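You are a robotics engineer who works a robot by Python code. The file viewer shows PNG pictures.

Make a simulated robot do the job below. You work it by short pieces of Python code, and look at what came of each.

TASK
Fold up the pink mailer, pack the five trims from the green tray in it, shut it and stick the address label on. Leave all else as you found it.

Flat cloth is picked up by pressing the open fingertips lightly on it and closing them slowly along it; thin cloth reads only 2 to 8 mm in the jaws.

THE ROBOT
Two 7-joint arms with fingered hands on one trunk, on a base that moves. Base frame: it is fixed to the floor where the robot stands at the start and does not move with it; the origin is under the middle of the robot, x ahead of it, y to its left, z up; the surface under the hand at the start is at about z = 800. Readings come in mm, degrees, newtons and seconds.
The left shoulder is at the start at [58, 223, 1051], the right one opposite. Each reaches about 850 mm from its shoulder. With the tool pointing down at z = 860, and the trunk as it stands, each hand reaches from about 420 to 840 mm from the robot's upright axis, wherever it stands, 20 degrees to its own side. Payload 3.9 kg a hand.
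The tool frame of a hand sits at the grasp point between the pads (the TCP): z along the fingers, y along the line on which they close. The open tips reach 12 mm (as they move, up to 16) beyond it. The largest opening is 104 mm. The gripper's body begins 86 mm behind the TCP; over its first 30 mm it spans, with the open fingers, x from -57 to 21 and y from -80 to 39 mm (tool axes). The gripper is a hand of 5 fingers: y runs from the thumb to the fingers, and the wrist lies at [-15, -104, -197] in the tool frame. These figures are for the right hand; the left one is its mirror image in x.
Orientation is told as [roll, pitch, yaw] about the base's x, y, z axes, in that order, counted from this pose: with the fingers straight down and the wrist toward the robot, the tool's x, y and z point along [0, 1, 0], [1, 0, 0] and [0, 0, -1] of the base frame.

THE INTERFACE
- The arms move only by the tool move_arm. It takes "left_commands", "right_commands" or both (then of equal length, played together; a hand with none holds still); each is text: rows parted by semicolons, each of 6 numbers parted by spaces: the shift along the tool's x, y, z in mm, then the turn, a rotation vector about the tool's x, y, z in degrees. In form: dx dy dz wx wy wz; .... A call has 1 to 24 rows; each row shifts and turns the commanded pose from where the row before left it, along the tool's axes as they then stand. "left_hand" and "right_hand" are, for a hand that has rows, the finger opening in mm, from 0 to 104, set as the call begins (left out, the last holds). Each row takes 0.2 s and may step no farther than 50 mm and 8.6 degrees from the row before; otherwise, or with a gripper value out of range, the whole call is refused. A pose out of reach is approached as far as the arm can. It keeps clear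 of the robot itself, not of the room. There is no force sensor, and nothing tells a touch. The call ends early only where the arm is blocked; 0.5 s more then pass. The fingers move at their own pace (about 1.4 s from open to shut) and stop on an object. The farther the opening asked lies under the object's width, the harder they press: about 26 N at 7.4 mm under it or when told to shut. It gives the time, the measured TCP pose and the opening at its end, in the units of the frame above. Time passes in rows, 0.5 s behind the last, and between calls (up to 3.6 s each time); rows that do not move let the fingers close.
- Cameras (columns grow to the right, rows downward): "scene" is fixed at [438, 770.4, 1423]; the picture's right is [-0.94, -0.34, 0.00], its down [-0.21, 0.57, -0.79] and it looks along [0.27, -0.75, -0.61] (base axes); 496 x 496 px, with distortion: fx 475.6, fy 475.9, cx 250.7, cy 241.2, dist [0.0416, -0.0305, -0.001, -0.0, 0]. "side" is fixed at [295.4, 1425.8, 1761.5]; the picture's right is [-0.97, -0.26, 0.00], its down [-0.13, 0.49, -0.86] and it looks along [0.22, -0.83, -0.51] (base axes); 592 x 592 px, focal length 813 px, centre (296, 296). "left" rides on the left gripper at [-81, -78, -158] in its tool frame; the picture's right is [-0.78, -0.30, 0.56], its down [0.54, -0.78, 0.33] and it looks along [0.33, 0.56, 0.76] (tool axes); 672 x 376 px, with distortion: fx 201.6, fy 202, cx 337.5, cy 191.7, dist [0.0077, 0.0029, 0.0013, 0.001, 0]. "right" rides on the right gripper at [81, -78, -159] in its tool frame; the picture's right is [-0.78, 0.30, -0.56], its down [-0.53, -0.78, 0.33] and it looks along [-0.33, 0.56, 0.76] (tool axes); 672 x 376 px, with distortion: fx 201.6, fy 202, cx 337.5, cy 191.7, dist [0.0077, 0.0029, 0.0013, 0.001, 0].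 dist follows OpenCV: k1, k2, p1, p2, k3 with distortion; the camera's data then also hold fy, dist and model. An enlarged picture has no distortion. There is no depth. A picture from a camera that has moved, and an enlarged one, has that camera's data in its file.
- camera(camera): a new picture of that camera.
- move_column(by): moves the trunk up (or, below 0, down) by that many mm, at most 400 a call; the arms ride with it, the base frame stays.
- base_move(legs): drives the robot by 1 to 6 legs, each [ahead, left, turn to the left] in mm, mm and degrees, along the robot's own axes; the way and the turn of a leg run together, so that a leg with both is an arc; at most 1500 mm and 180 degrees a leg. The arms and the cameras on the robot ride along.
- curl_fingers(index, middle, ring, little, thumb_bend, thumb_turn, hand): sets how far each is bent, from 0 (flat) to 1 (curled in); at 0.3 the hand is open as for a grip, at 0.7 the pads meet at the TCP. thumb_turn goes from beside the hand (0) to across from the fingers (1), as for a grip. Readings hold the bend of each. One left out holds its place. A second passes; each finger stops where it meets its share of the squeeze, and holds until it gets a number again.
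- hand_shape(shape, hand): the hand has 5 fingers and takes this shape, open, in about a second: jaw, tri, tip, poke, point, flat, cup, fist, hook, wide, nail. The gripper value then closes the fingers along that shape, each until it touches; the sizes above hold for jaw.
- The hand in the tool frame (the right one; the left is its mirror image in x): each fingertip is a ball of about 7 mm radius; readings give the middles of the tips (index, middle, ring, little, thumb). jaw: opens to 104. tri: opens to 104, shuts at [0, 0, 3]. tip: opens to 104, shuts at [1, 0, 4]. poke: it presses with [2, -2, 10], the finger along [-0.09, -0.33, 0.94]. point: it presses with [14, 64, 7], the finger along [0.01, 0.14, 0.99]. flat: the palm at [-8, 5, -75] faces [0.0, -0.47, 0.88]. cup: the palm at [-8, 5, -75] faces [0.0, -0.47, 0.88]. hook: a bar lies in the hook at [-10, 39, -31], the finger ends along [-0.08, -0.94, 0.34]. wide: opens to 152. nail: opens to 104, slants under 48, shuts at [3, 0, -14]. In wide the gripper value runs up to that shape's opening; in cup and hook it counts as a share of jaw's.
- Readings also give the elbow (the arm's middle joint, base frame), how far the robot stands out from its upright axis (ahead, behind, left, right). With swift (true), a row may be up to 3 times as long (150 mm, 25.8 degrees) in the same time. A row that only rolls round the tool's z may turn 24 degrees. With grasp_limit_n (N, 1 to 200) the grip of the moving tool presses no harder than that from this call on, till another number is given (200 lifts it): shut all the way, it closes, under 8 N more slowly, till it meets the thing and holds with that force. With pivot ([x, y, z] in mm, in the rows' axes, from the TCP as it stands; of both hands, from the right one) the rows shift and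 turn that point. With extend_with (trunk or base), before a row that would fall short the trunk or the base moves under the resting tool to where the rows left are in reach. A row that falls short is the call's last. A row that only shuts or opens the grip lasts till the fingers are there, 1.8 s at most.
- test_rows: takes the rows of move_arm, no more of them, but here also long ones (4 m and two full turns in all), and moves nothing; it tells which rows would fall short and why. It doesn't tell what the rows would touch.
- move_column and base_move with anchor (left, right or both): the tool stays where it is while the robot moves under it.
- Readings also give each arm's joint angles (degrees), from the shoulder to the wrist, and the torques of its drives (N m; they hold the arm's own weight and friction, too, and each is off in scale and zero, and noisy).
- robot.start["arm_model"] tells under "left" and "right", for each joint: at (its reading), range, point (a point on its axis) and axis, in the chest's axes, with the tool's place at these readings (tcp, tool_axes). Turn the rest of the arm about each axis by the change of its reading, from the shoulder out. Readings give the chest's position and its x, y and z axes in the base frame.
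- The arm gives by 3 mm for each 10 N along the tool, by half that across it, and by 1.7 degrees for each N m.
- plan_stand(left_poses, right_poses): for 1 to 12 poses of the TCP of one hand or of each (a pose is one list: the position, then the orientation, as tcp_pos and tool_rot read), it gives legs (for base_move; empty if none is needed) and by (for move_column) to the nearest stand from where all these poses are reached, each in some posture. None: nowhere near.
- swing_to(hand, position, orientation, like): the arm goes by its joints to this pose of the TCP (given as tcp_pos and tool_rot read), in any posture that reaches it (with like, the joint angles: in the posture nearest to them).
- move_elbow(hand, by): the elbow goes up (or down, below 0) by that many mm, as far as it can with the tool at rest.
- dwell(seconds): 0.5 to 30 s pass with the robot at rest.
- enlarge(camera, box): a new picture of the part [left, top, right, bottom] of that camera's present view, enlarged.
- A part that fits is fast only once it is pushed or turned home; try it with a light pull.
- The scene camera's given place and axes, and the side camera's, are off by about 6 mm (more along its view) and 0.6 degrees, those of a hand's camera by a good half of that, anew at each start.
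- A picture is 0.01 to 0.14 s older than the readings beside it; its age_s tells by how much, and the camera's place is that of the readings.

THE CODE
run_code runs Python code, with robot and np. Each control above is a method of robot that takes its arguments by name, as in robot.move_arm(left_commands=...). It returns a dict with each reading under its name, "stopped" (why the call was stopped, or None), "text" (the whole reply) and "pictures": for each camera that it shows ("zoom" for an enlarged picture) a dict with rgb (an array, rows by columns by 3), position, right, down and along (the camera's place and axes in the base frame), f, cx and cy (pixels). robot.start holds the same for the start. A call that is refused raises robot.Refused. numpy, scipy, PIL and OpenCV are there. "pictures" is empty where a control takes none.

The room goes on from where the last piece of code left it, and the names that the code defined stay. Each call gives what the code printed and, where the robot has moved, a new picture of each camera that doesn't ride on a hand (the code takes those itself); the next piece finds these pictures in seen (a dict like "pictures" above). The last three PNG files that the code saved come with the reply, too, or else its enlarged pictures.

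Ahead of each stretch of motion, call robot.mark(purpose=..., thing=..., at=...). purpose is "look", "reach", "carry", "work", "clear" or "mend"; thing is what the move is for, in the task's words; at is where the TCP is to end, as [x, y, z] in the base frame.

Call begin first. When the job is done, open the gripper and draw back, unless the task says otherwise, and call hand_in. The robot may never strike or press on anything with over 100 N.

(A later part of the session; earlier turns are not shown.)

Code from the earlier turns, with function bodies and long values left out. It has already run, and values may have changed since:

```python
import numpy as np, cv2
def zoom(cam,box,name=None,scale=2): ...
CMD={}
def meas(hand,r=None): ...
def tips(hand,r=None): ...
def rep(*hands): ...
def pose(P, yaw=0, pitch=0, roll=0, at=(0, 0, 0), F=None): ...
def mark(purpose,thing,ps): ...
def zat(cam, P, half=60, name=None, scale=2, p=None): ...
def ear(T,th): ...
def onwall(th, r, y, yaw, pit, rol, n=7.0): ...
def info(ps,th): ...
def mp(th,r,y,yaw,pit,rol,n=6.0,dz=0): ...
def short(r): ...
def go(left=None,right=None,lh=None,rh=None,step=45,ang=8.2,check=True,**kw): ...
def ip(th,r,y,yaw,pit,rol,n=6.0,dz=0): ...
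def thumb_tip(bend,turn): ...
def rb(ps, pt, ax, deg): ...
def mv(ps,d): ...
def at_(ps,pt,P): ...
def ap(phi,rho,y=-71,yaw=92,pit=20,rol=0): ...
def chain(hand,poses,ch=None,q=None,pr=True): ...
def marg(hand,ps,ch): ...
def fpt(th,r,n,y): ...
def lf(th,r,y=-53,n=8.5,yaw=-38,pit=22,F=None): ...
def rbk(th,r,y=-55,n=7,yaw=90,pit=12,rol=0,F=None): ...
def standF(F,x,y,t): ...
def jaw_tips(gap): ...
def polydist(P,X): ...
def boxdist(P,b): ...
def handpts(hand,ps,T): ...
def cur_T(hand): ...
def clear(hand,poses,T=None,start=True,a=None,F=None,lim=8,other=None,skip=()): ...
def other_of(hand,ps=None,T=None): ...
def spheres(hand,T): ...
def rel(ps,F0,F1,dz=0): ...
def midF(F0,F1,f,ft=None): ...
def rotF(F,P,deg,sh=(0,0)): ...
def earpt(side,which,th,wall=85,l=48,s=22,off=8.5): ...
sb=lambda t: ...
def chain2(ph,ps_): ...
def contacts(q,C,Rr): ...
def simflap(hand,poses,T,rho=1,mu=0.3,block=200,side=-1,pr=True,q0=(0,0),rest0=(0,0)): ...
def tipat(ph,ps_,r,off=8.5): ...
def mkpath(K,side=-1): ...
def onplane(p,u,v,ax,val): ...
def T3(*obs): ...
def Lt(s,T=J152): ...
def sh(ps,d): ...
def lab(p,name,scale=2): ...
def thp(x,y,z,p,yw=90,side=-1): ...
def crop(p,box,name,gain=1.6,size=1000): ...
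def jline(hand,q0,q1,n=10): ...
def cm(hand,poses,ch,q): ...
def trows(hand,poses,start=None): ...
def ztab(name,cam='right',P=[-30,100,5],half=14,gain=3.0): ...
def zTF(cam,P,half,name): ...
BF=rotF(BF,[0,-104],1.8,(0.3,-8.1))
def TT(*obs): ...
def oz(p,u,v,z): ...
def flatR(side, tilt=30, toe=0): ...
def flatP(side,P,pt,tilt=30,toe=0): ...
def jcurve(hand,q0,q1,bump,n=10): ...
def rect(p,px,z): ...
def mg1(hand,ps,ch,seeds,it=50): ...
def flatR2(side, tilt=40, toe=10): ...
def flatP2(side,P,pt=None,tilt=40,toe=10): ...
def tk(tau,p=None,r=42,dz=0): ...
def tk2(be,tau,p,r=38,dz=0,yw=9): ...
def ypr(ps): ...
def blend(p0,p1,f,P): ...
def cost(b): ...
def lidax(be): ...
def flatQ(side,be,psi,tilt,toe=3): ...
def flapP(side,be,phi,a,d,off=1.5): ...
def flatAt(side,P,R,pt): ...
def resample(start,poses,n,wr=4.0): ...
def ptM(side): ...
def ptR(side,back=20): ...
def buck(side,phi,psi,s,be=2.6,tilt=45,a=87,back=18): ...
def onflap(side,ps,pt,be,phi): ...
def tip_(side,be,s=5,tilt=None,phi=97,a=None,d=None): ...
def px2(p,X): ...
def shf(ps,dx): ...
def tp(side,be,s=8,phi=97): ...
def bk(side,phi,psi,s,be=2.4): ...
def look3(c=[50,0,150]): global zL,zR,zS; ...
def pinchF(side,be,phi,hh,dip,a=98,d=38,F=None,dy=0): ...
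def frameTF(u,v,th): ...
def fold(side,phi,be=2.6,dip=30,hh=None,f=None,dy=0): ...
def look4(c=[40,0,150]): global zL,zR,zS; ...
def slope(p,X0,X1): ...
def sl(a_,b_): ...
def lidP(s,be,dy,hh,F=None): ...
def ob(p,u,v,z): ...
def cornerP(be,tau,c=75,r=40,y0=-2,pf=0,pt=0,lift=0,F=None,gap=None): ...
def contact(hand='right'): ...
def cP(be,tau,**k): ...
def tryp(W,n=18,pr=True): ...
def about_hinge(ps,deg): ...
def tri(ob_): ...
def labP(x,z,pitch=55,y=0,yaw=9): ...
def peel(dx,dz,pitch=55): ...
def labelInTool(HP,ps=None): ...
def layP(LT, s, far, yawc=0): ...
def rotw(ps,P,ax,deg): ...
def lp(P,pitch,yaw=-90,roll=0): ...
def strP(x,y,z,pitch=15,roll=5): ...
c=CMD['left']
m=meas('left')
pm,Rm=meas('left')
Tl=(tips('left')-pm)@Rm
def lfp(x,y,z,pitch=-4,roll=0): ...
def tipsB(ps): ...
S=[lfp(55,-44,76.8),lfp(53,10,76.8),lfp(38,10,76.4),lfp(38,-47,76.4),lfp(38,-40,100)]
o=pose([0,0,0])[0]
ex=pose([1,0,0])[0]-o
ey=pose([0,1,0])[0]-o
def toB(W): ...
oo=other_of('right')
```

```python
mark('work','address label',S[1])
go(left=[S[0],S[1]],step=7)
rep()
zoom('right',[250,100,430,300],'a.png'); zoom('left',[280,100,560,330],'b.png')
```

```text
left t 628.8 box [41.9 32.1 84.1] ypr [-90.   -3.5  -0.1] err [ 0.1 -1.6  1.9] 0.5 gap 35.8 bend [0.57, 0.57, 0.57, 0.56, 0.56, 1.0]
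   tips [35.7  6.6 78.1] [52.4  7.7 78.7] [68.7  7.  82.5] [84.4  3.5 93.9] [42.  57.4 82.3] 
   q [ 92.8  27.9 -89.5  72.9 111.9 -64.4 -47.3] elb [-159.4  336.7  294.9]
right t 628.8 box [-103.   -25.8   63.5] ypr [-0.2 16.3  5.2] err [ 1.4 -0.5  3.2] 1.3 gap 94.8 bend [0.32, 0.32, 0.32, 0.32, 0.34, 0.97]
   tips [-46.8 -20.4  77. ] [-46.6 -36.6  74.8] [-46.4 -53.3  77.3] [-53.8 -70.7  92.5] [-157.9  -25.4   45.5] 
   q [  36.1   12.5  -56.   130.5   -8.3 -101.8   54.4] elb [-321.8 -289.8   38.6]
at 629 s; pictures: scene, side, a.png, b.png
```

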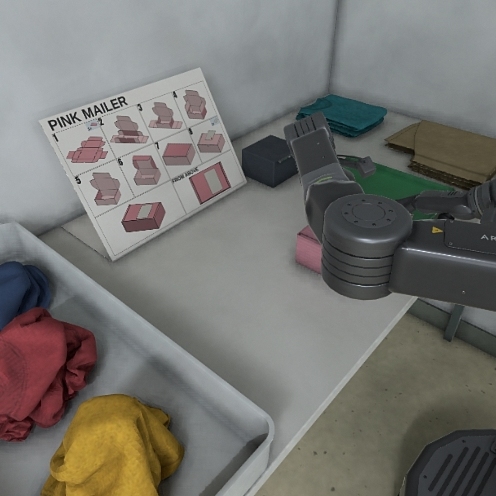

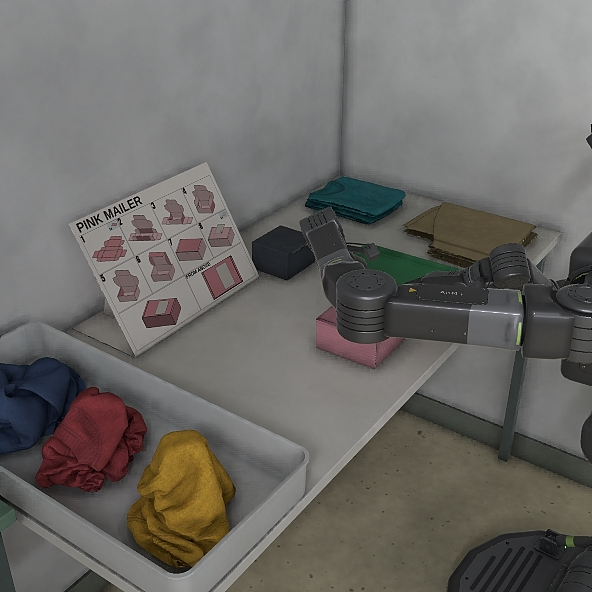

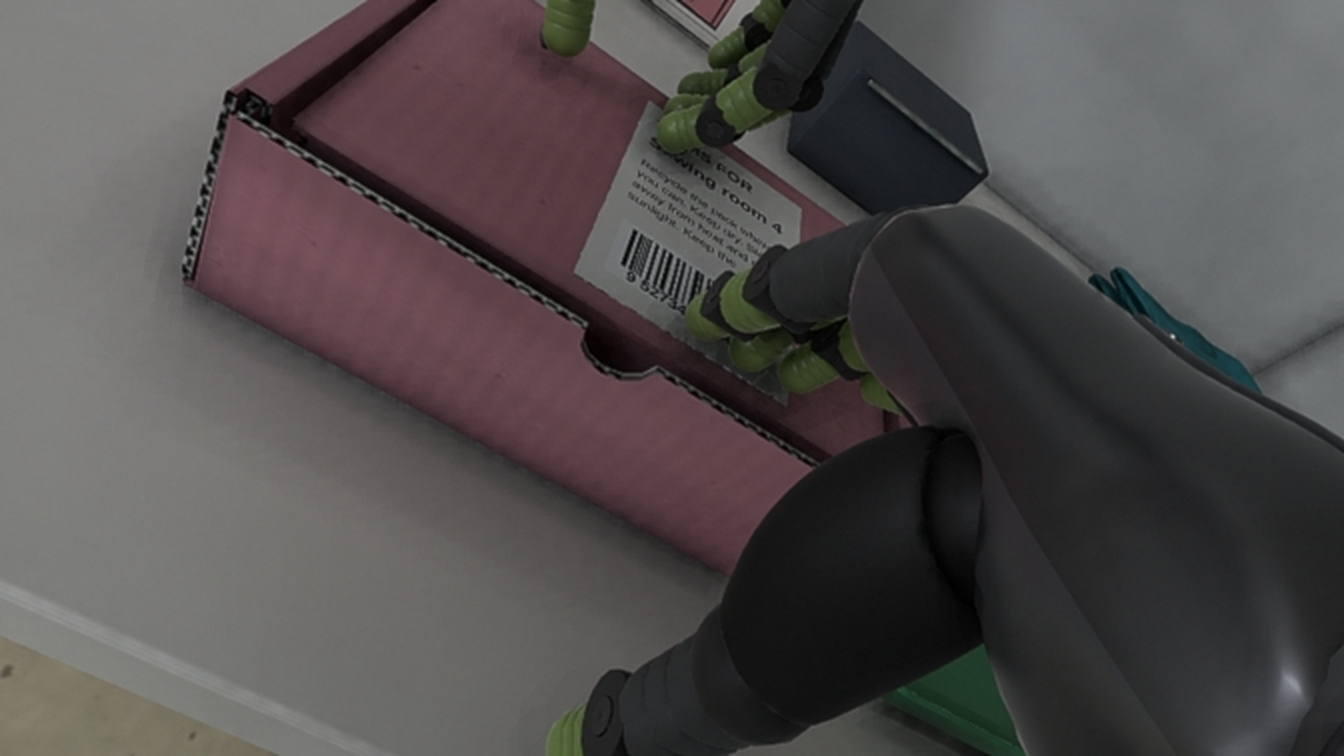

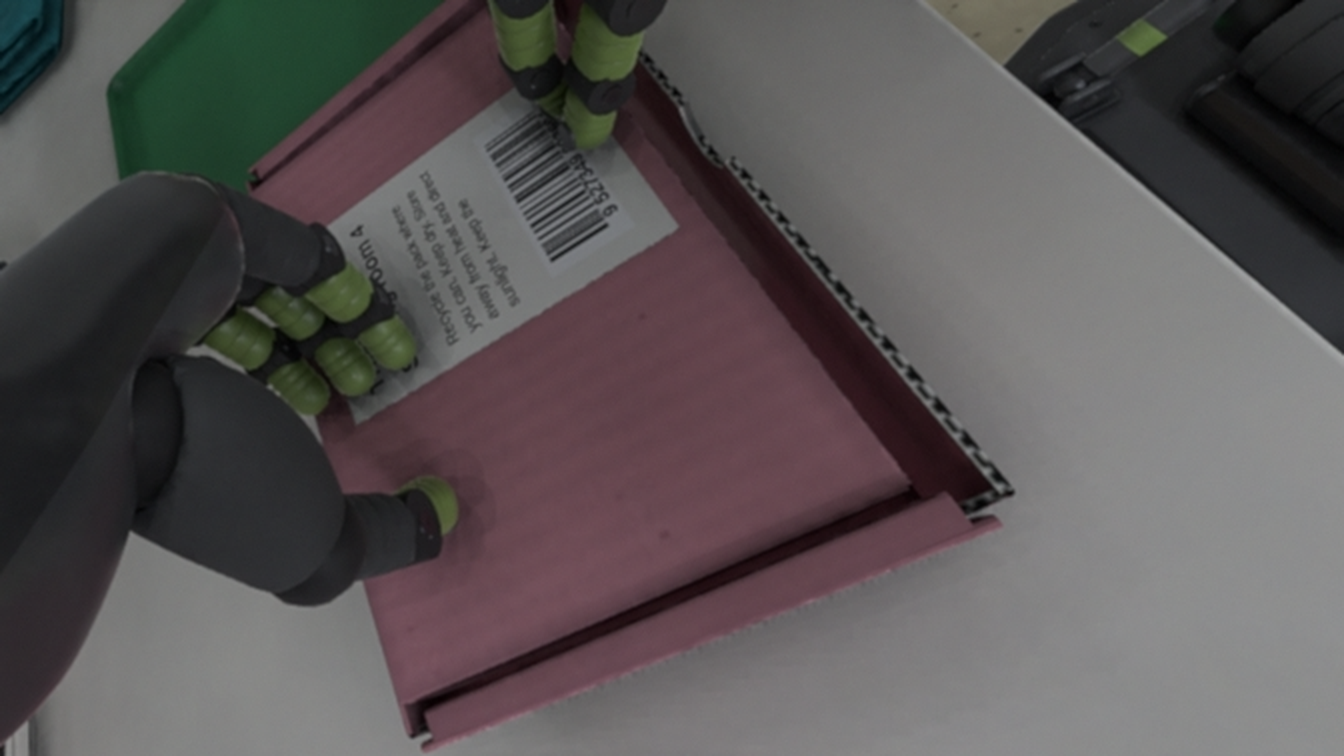

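```python
S2=[lfp(39,12,75.3),lfp(39,-48,75.2)]
mark('work','address label',S2[1])
go(left=S2,step=7)
rep()
zoom('right',[250,100,430,300],'a.png'); zoom('left',[280,100,560,330],'b.png')
```

```text
left t 631.6 box [ 27.5 -24.6  84.6] ypr [-89.8  -3.4  -0.2] err [-0.3 -0.3  4. ] 0.7 gap 35.9 bend [0.55, 0.57, 0.57, 0.56, 0.56, 1.0]
   tips [ 22.5 -50.1  78.9] [ 39.  -47.9  79.3] [ 54.4 -49.5  83. ] [ 70.1 -53.   94.4] [27.5  0.7 82.8] 
   q [ 92.8  21.4 -90.3  72.4 109.4 -61.5 -41. ] elb [-149.4  303.8  297.7]
right t 631.6 box [-103.4  -26.    63.4] ypr [-0.3 16.3  5.2] err [ 1.  -0.6  3.1] 1.3 gap 95.3 bend [0.32, 0.32, 0.32, 0.32, 0.34, 0.97]
   tips [-47.2 -20.6  76.9] [-47.  -36.9  74.7] [-46.8 -53.5  77.2] [-54.3 -70.9  92.4] [-158.3  -25.4   45.4] 
   q [  35.9   12.6  -56.1  130.3   -8.4 -101.5   54.5] elb [-324.8 -292.2   41.5]
at 632 s; pictures: scene, side, a.png, b.png
```

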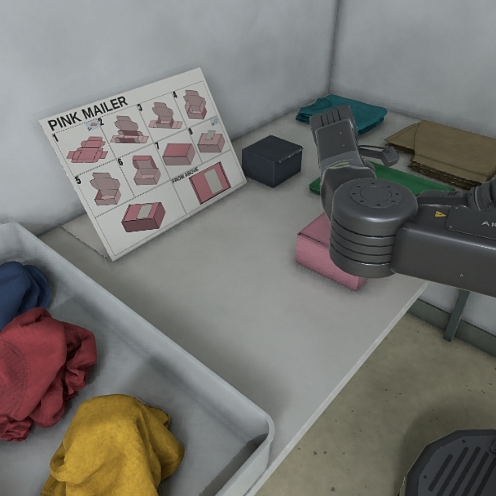

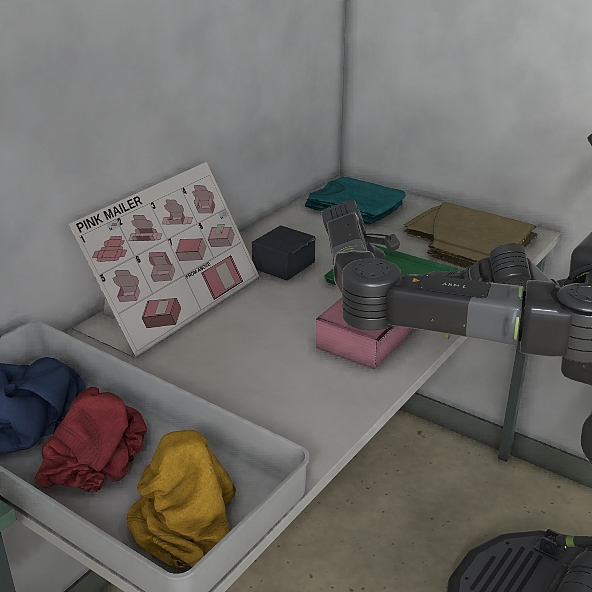

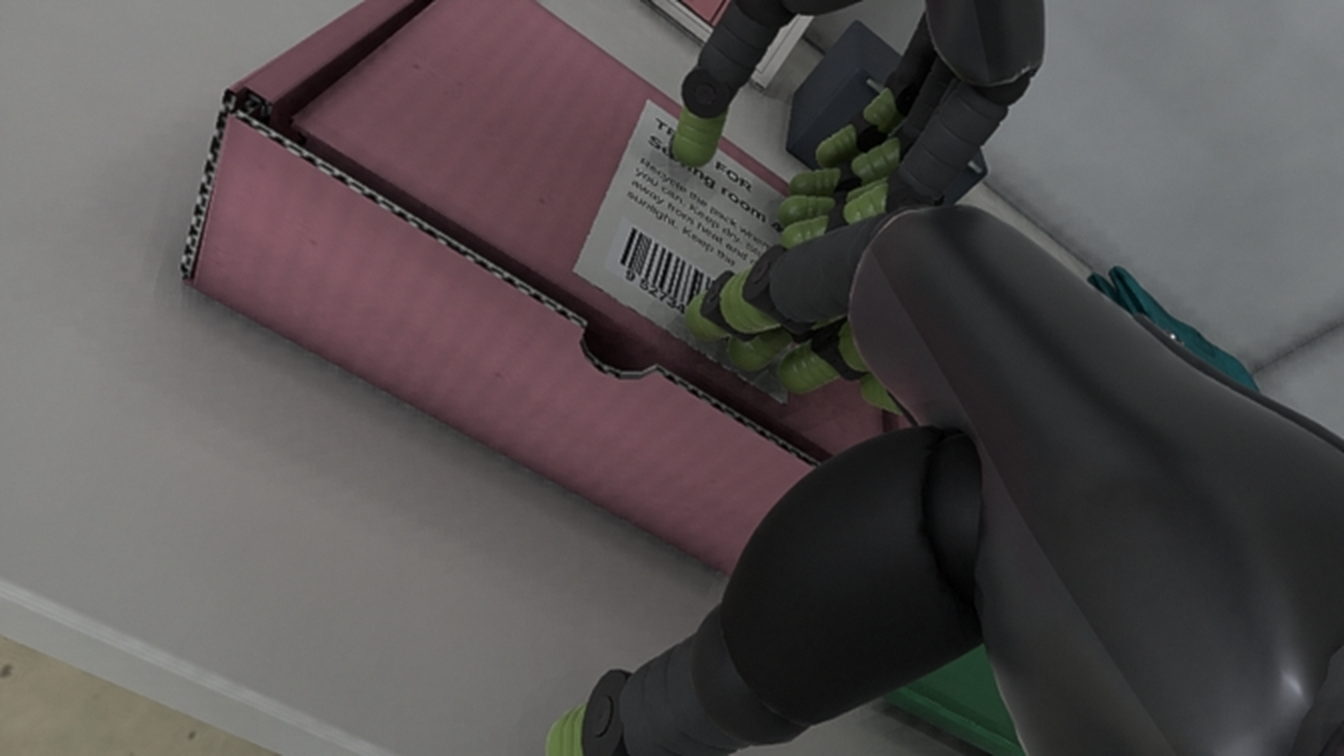

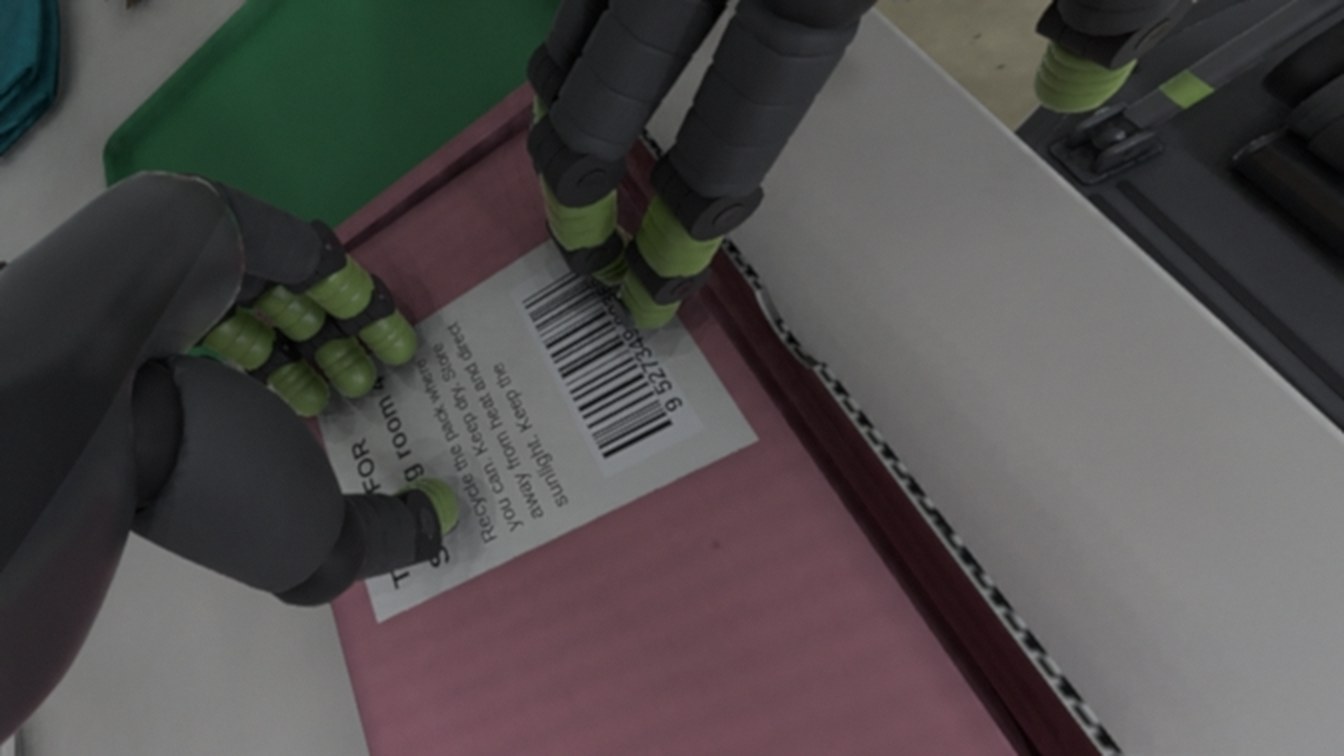

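```python
Lup=[lfp(39,-47,92),lfp(38,-20,135,pitch=2)]
Rup=[strP(-48,-37,88),strP(-46,-62,140)]
Lout=[pose([25,120,185],-85,12,0),pose([0,230,215],-75,15,0)]
Rout=[pose([-90,-130,185],8,14,3),pose([-70,-240,220],18,12,0)]
print(trows('left',Lup+Lout)['text']); print(trows('right',Rup+Rout)['text'])
clear('left',Lup+Lout,other=other_of('right'),lim=40)
clear('right',Rup+Rout,other=other_of('left'),lim=40)
```

```text
every row is in reach
left fingertips at the last pose, as now bent (base frame): [[568.0, 147.0, 1018.0], [585.0, 148.0, 1017.0], [601.0, 147.0, 1021.0], [616.0, 146.0, 1034.0], [577.0, 196.0, 1005.0]]
every row is in reach
left fingertips at the last pose, as now bent (base frame): [[568.0, 147.0, 1018.0], [585.0, 148.0, 1017.0], [601.0, 147.0, 1021.0], [616.0, 146.0, 1034.0], [577.0, 196.0, 1005.0]]
every row is in reach
right fingertips at the last pose, as now bent (base frame): [[413.0, -244.0, 1027.0], [413.0, -261.0, 1026.0], [413.0, -277.0, 1030.0], [407.0, -292.0, 1047.0], [300.0, -247.0, 1004.0]]
every row is in reach
right fingertips at the last pose, as now bent (base frame): [[413.0, -244.0, 1027.0], [413.0, -261.0, 1026.0], [413.0, -277.0, 1030.0], [407.0, -292.0, 1047.0], [300.0, -247.0, 1004.0]]
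  l 0 [ 28. -23.  97.] {'B': (15, 'ring'), 'lid': (3, 'index'), 'eBR': (39, 'middle'), 'dR': (33, 'middle'), 'iR': (35, 'middle')}
  l 1 [ 27.   4. 138.] {'B': (29, 'ring'), 'lid': (20, 'index')}
  l 2 [ 25. 120. 185.] {}
  l 3 [  0. 230. 215.] {}
  r 0 [-104.  -26.   78.] {'F': (18, 'middle'), 'lid': (0, 'middle'), 'T': (7, 'middle'), 'eFR': (35, 'little'), 'dR': (29, 'little'), 'oR': (37, 'little'), 'iR': (31, 'little')}
  r 1 [-102.  -51.  130.] {'F': (28, 'middle'), 'lid': (18, 'middle'), 'T': (22, 'middle')}
  r 2 [ -90. -130.  185.] {}
  r 3 [ -70. -240.  220.] {}
at 632 s; pictures: scene, side
```

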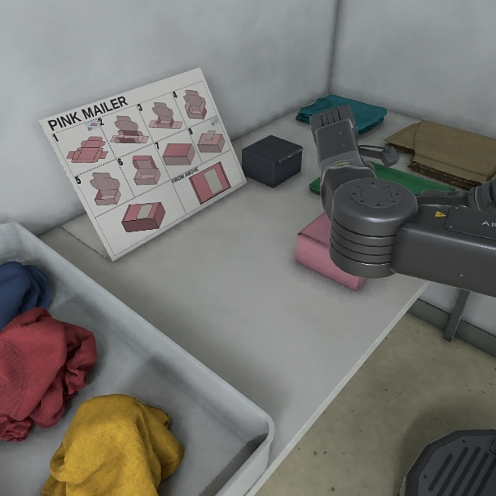

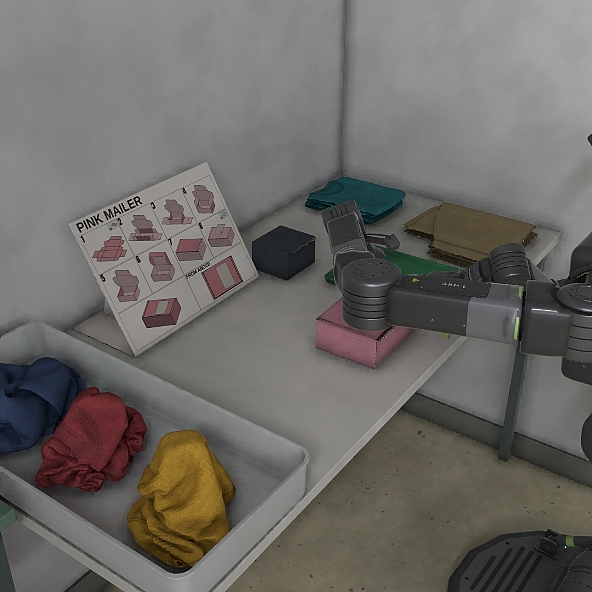

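```python
mark('clear','pink mailer',Lup[-1])
go(left=Lup,right=Rup,step=20)
rep()
zoom('right',[250,130,450,330],'a.png'); zoom('left',[250,130,500,330],'b.png'); zat('side',[0,0,60],150,'c.png')
```

```text
left t 633.1 box [ 27.6   3.3 140.2] ypr [-90.    2.1  -0.1] err [ 0.8 -0.8  2.3] 0.1 gap 35.6 bend [0.56, 0.57, 0.57, 0.56, 0.56, 1.0]
   tips [ 21.5 -22.4 136.9] [ 38.1 -22.1 137. ] [ 54.4 -21.8 141.1] [ 70.1 -24.2 152.7] [ 27.7  28.2 136. ] 
   q [ 95.8  28.5 -86.5  77.2 115.2 -63.4 -43.1] elb [-161.4  340.1  316.4]
right t 633.1 box [-102.7  -50.1  128. ] ypr [ 0.  14.9  5.1] err [-0.3  1.3 -2. ] 0.1 gap 95.4 bend [0.32, 0.32, 0.32, 0.32, 0.34, 0.97]
   tips [-46.2 -44.4 140.1] [-46.  -60.7 137.9] [-45.7 -77.3 140.4] [-52.7 -94.7 155.9] [-158.1  -49.8  111.3] 
   q [  45.9   12.2  -49.4  135.3    3.7 -113.2   53. ] elb [-276.7 -293.    75.2]
at 633 s; pictures: scene, side, a.png, b.png, c.png
```

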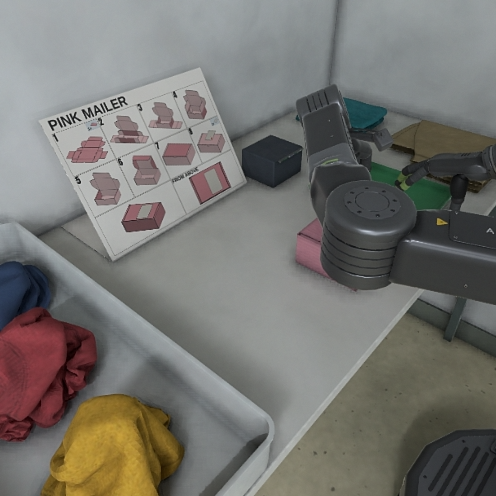

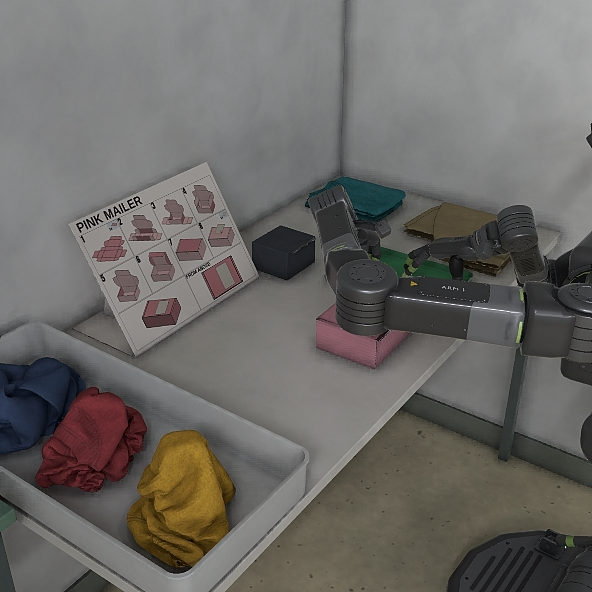

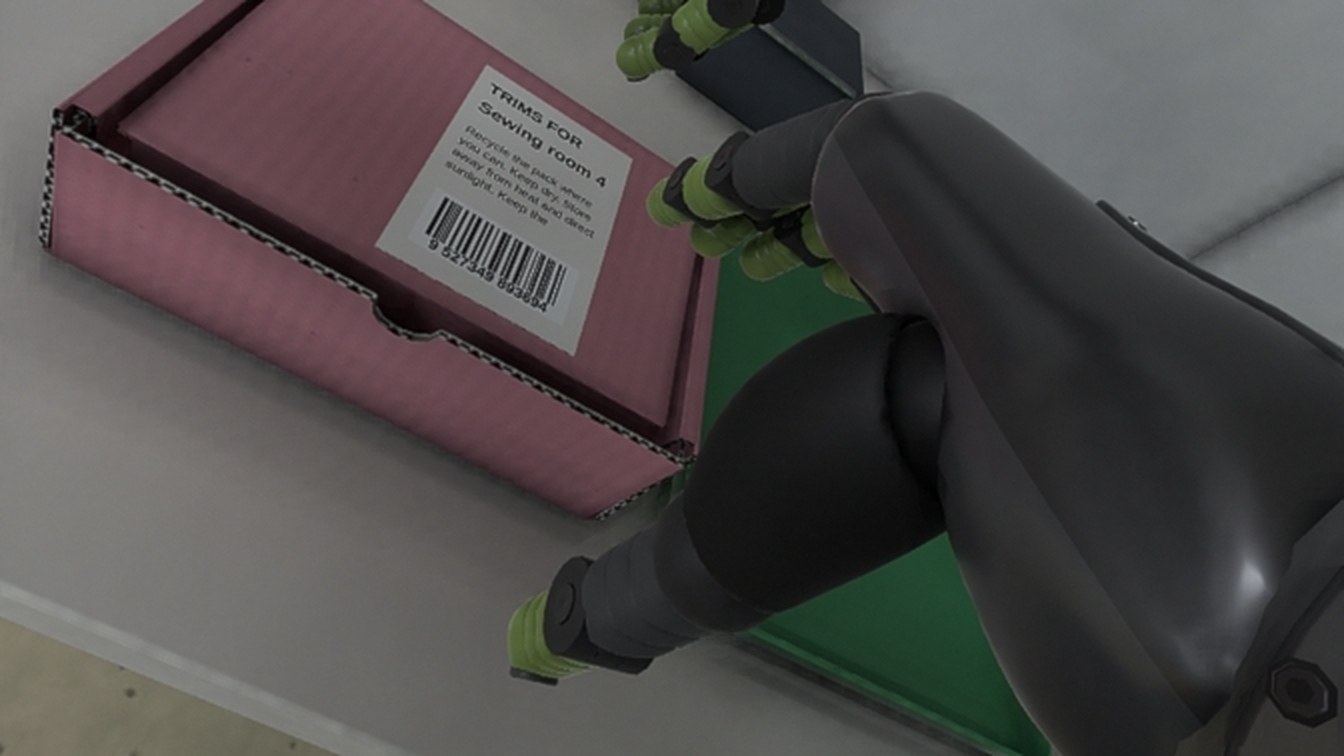

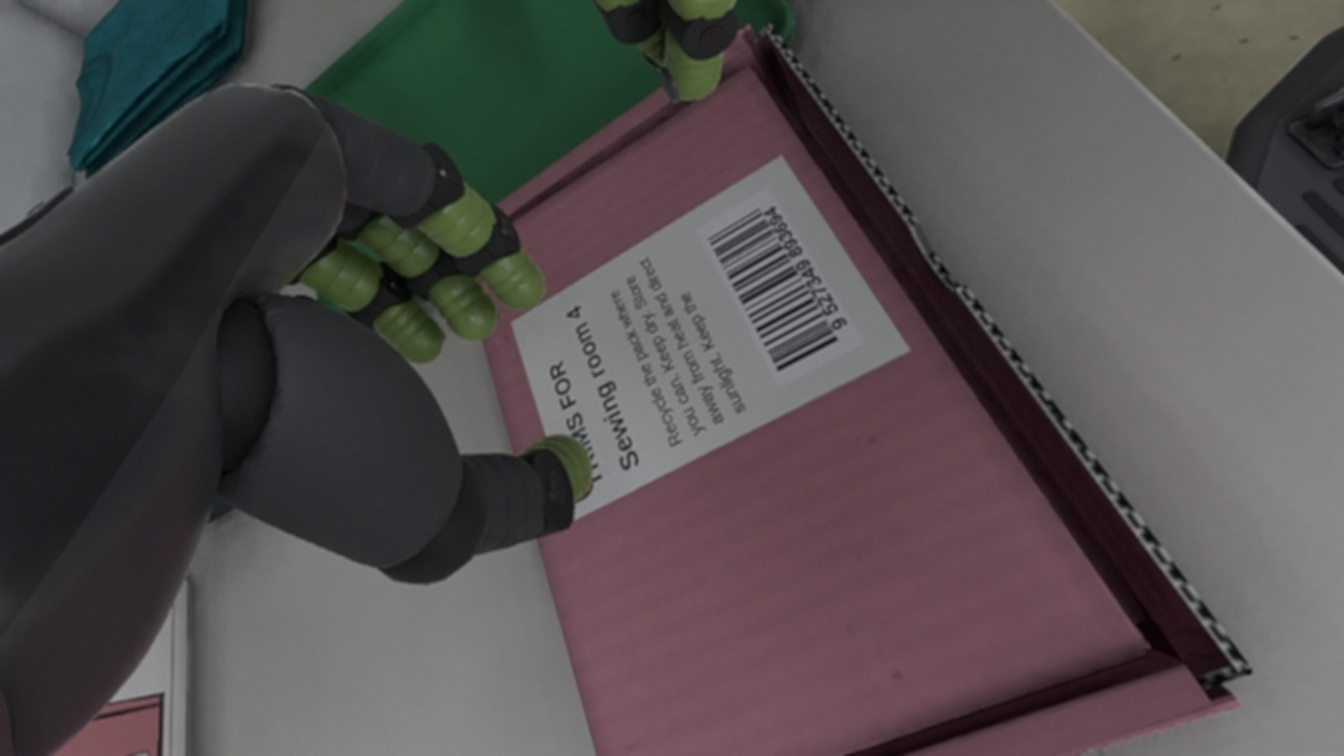

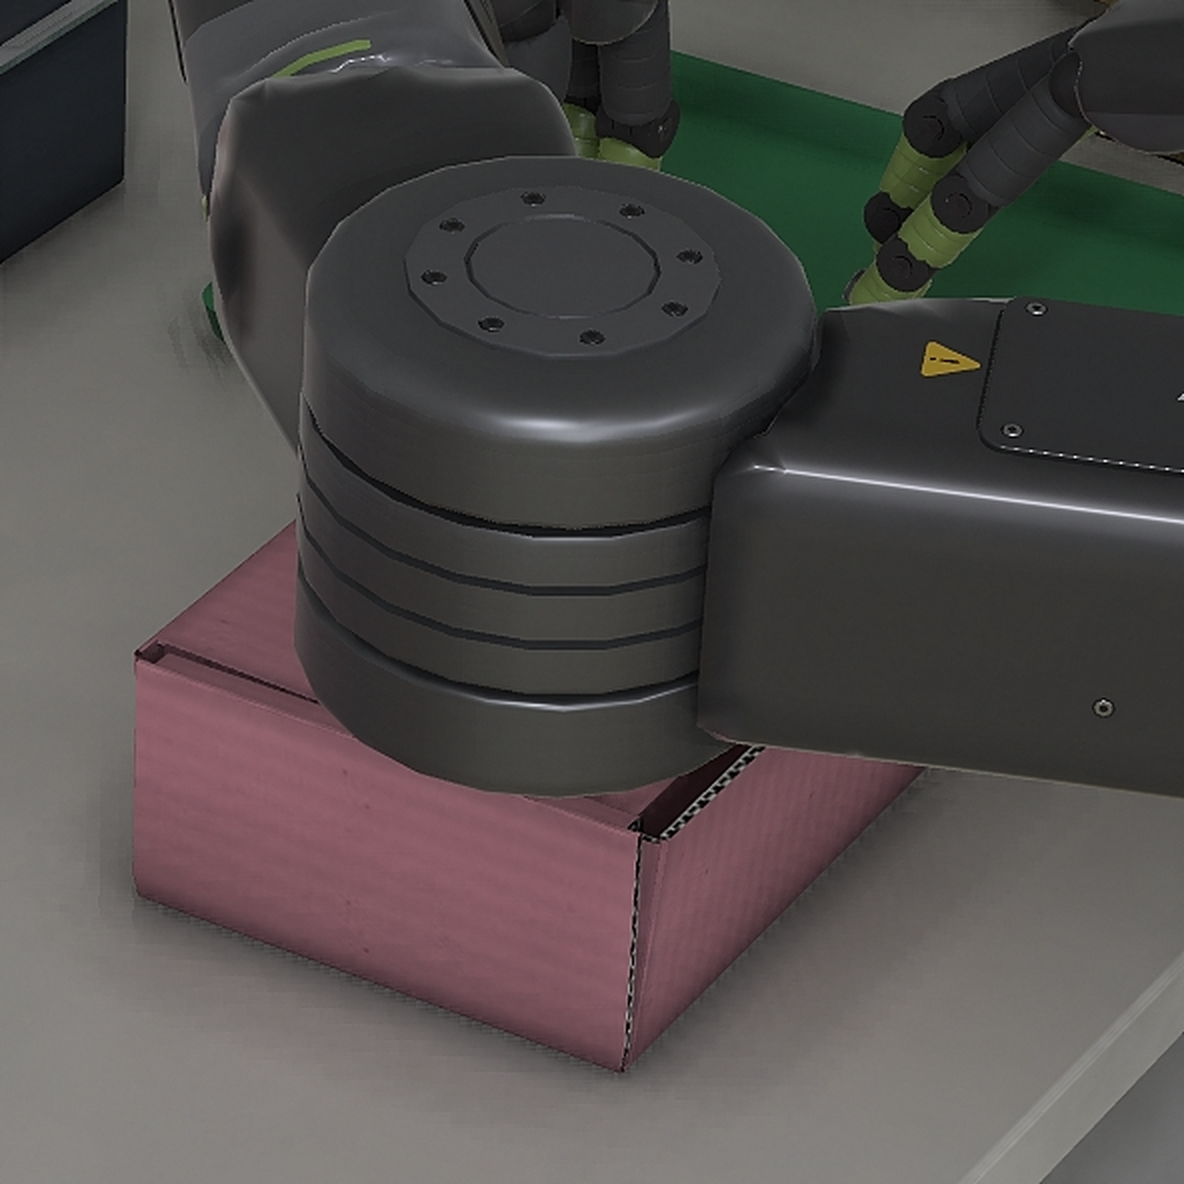

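```python
zoom('scene',[165,150,245,230],'a.png'); zoom('scene',[110,185,180,255],'b.png'); zoom('scene',[30,60,250,270],'c.png')
```

```text
at 633 s; pictures: a.png, b.png, c.png
```

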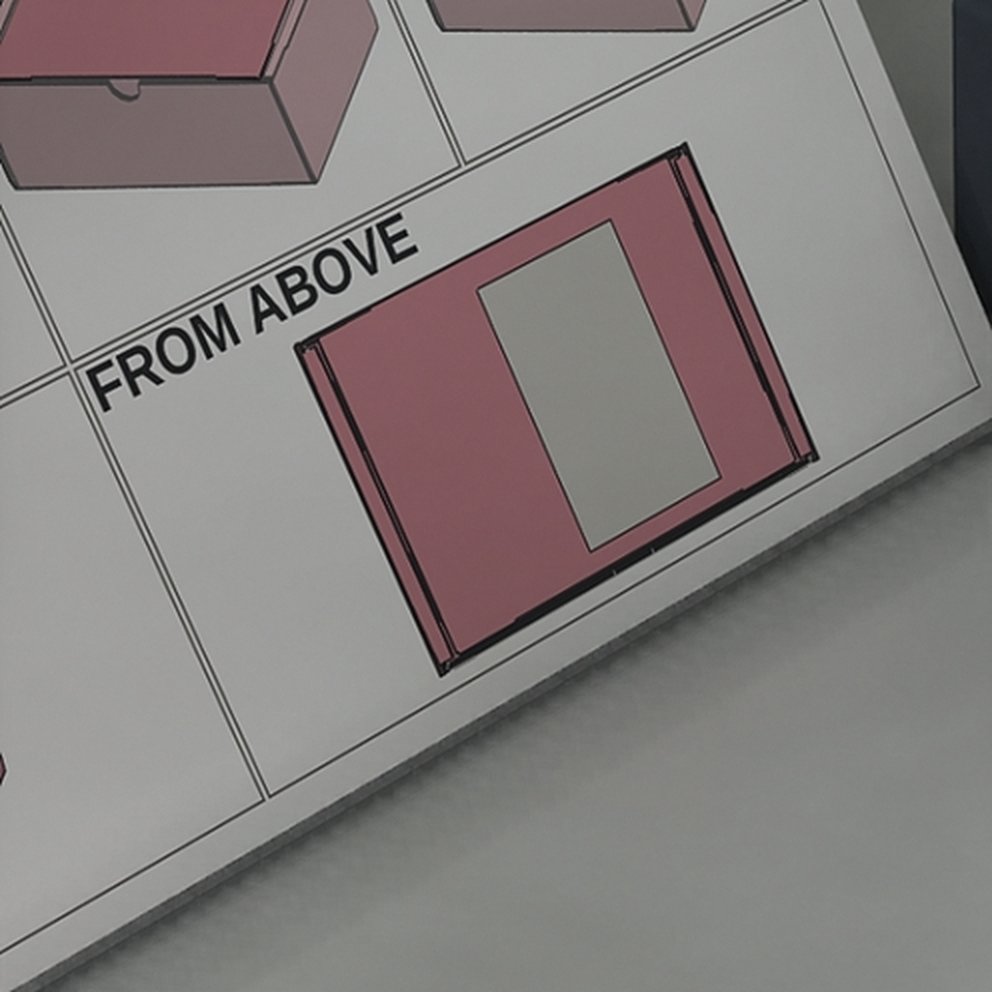

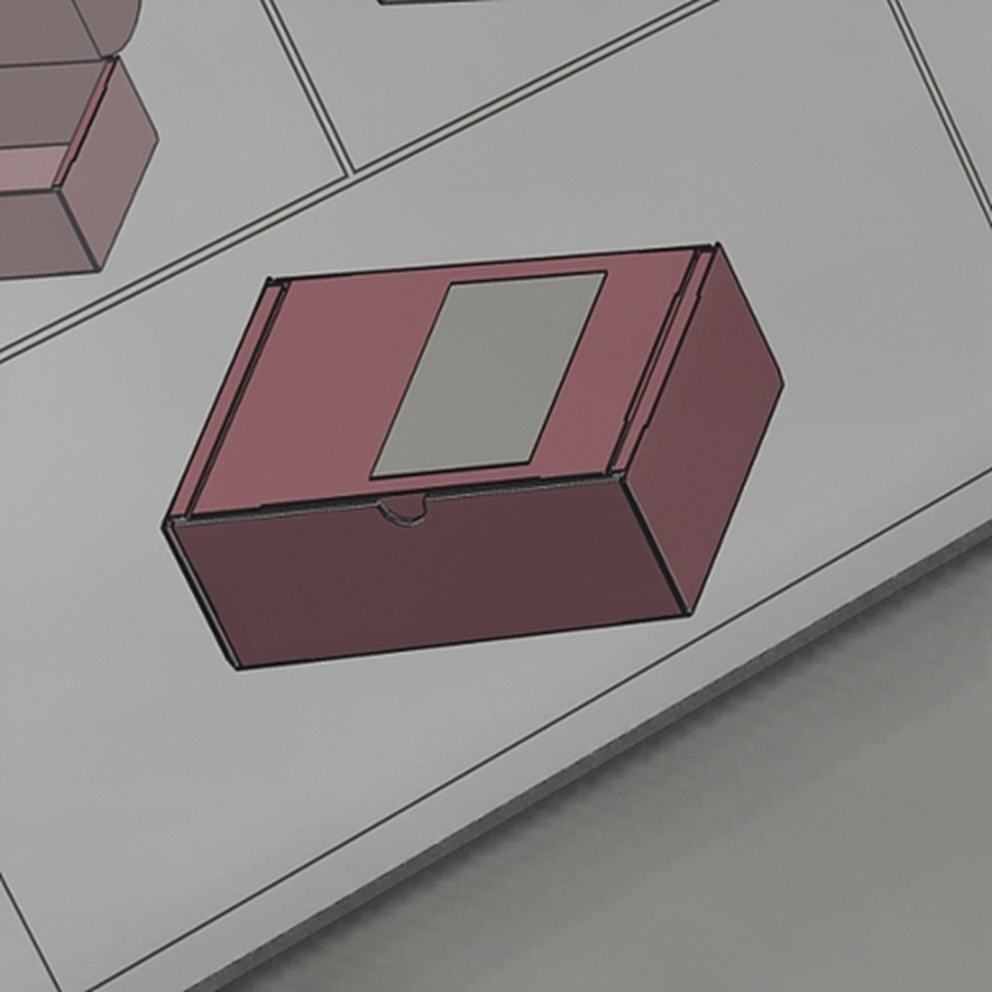

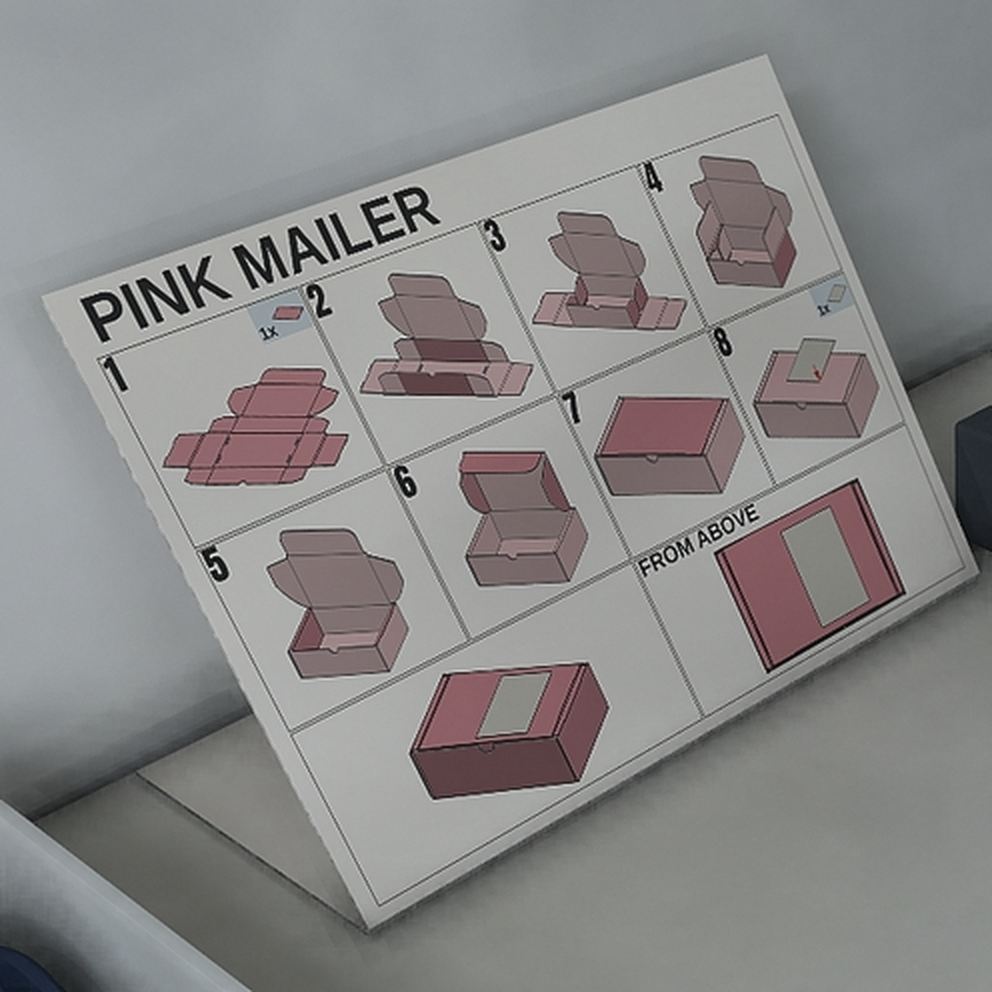

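```python
mark('clear','pink mailer',Lout[-1])
go(left=Lout,right=Rout,lh=100,rh=100,step=40)
rep()
zat('side',[0,0,50],150,'a.png'); zat('scene',[0,0,50],150,'b.png')
```

```text
left t 634.9 box [ -0.8 227.4 215.8] ypr [-74.7  15.5  -0.1] err [-0.8 -2.6  0.8] 0.6 gap 96.9 bend [0.31, 0.32, 0.32, 0.35, 0.34, 0.98]
   tips [  8.2 172.5 228.2] [ 24.5 176.1 227.5] [ 41.1 181.5 230.4] [ 51.9 194.4 246.3] [-15.6 281.  198.1] 
   q [ 92.9  65.5 -74.5  90.5 127.8 -67.  -50.2] elb [-296.2  501.2  312.8]
right t 634.9 box [ -70.8 -238.2  220.5] ypr [17.8 12.   0. ] err [-0.8  1.8  0.5] 0.2 gap 95.4 bend [0.32, 0.32, 0.32, 0.32, 0.34, 0.97]
   tips [ -18.  -215.6  229.3] [ -13.3 -231.3  228.5] [  -8.1 -246.9  232.4] [  -9.5 -263.9  249.6] [-124.3 -255.3  206.6] 
   q [ 53.5  45.7 -17.1 128.8  58.4 -96.2  27.6] elb [-318.8 -465.6  169.3]
at 635 s; pictures: scene, side, a.png, b.png
```

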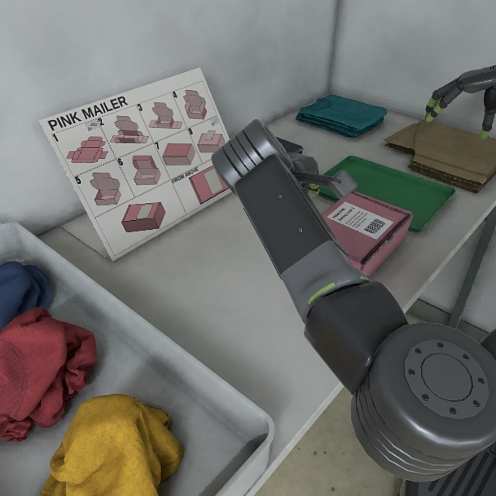

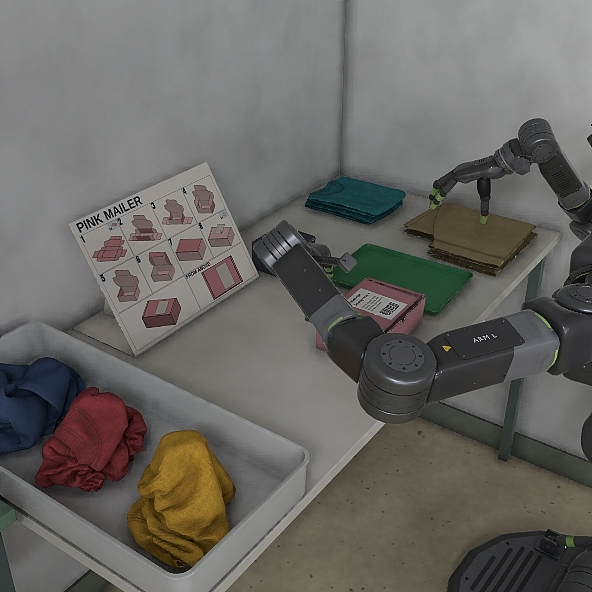

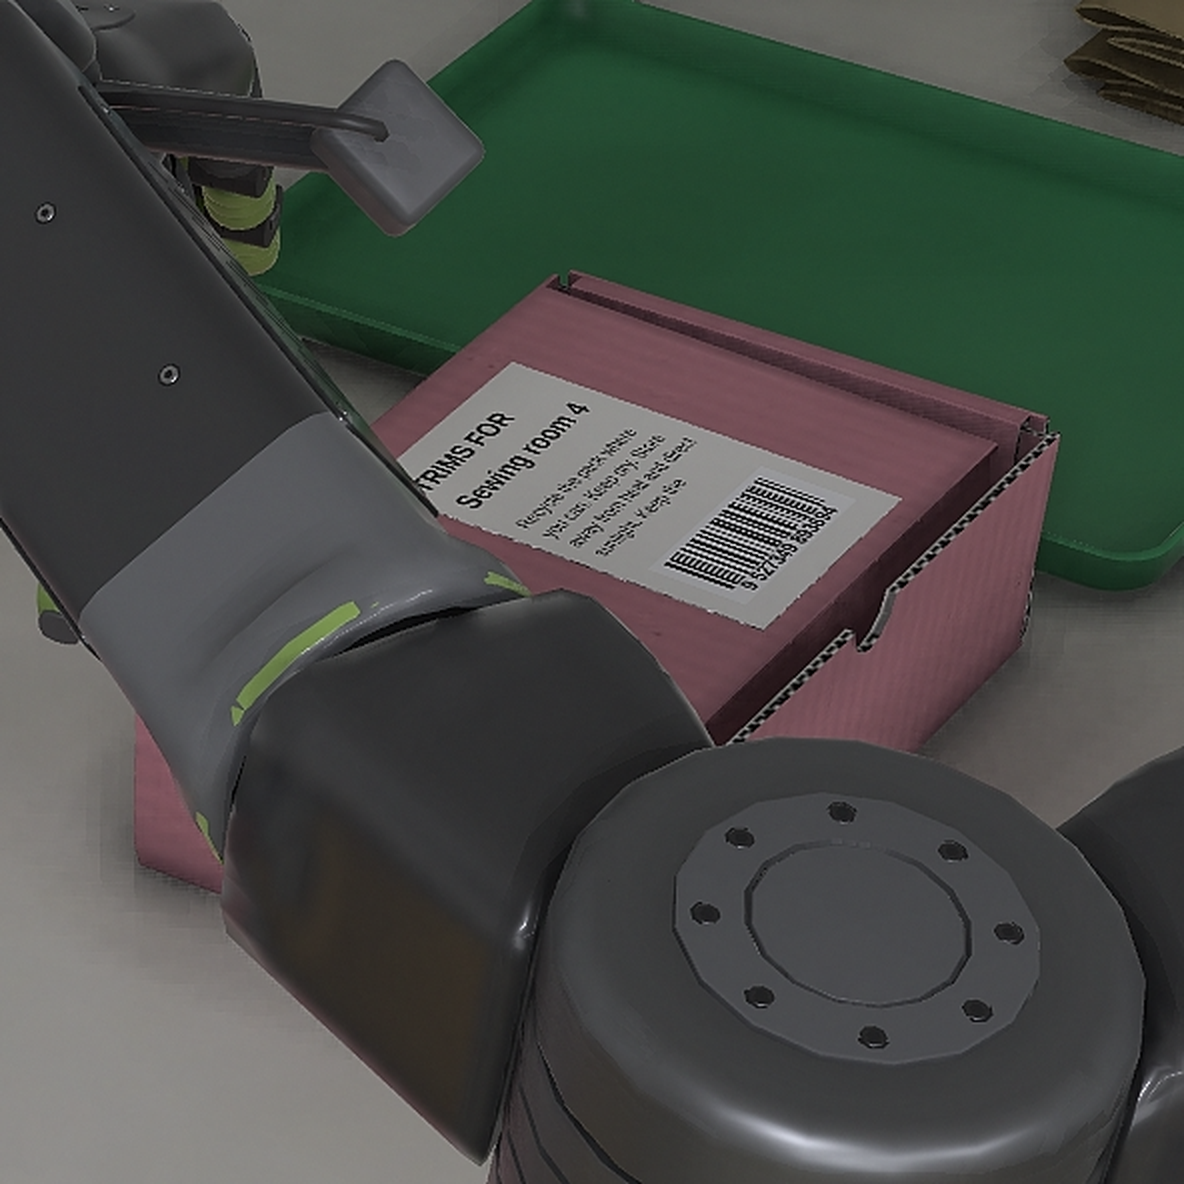

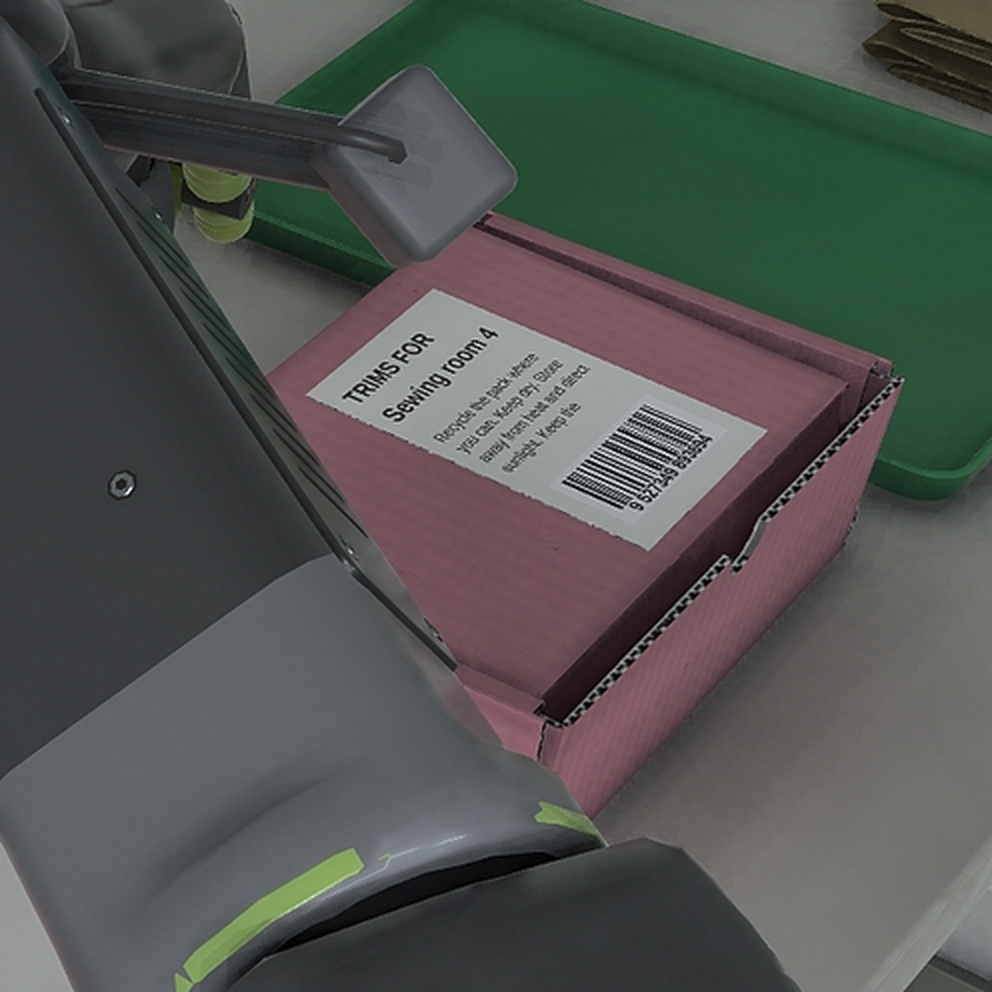

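```python
from PIL import Image
st=robot.start['pictures']
rows=[]
for cam in ('scene','side'):
    a=np.asarray(st[cam]['rgb']).astype(np.uint8); b=np.asarray(robot.camera(camera=cam)['pictures'][cam]['rgb']).astype(np.uint8)
    d=np.clip(np.abs(a.astype(int)-b.astype(int))*3,0,255).astype(np.uint8)
    Image.fromarray(np.hstack([a,b,d])).save(f'cmp_{cam}.png')
zoom('left',[150,0,550,330],'l.png')
```

```text
at 635 s; pictures: cmp_scene.png, cmp_side.png, l.png
```

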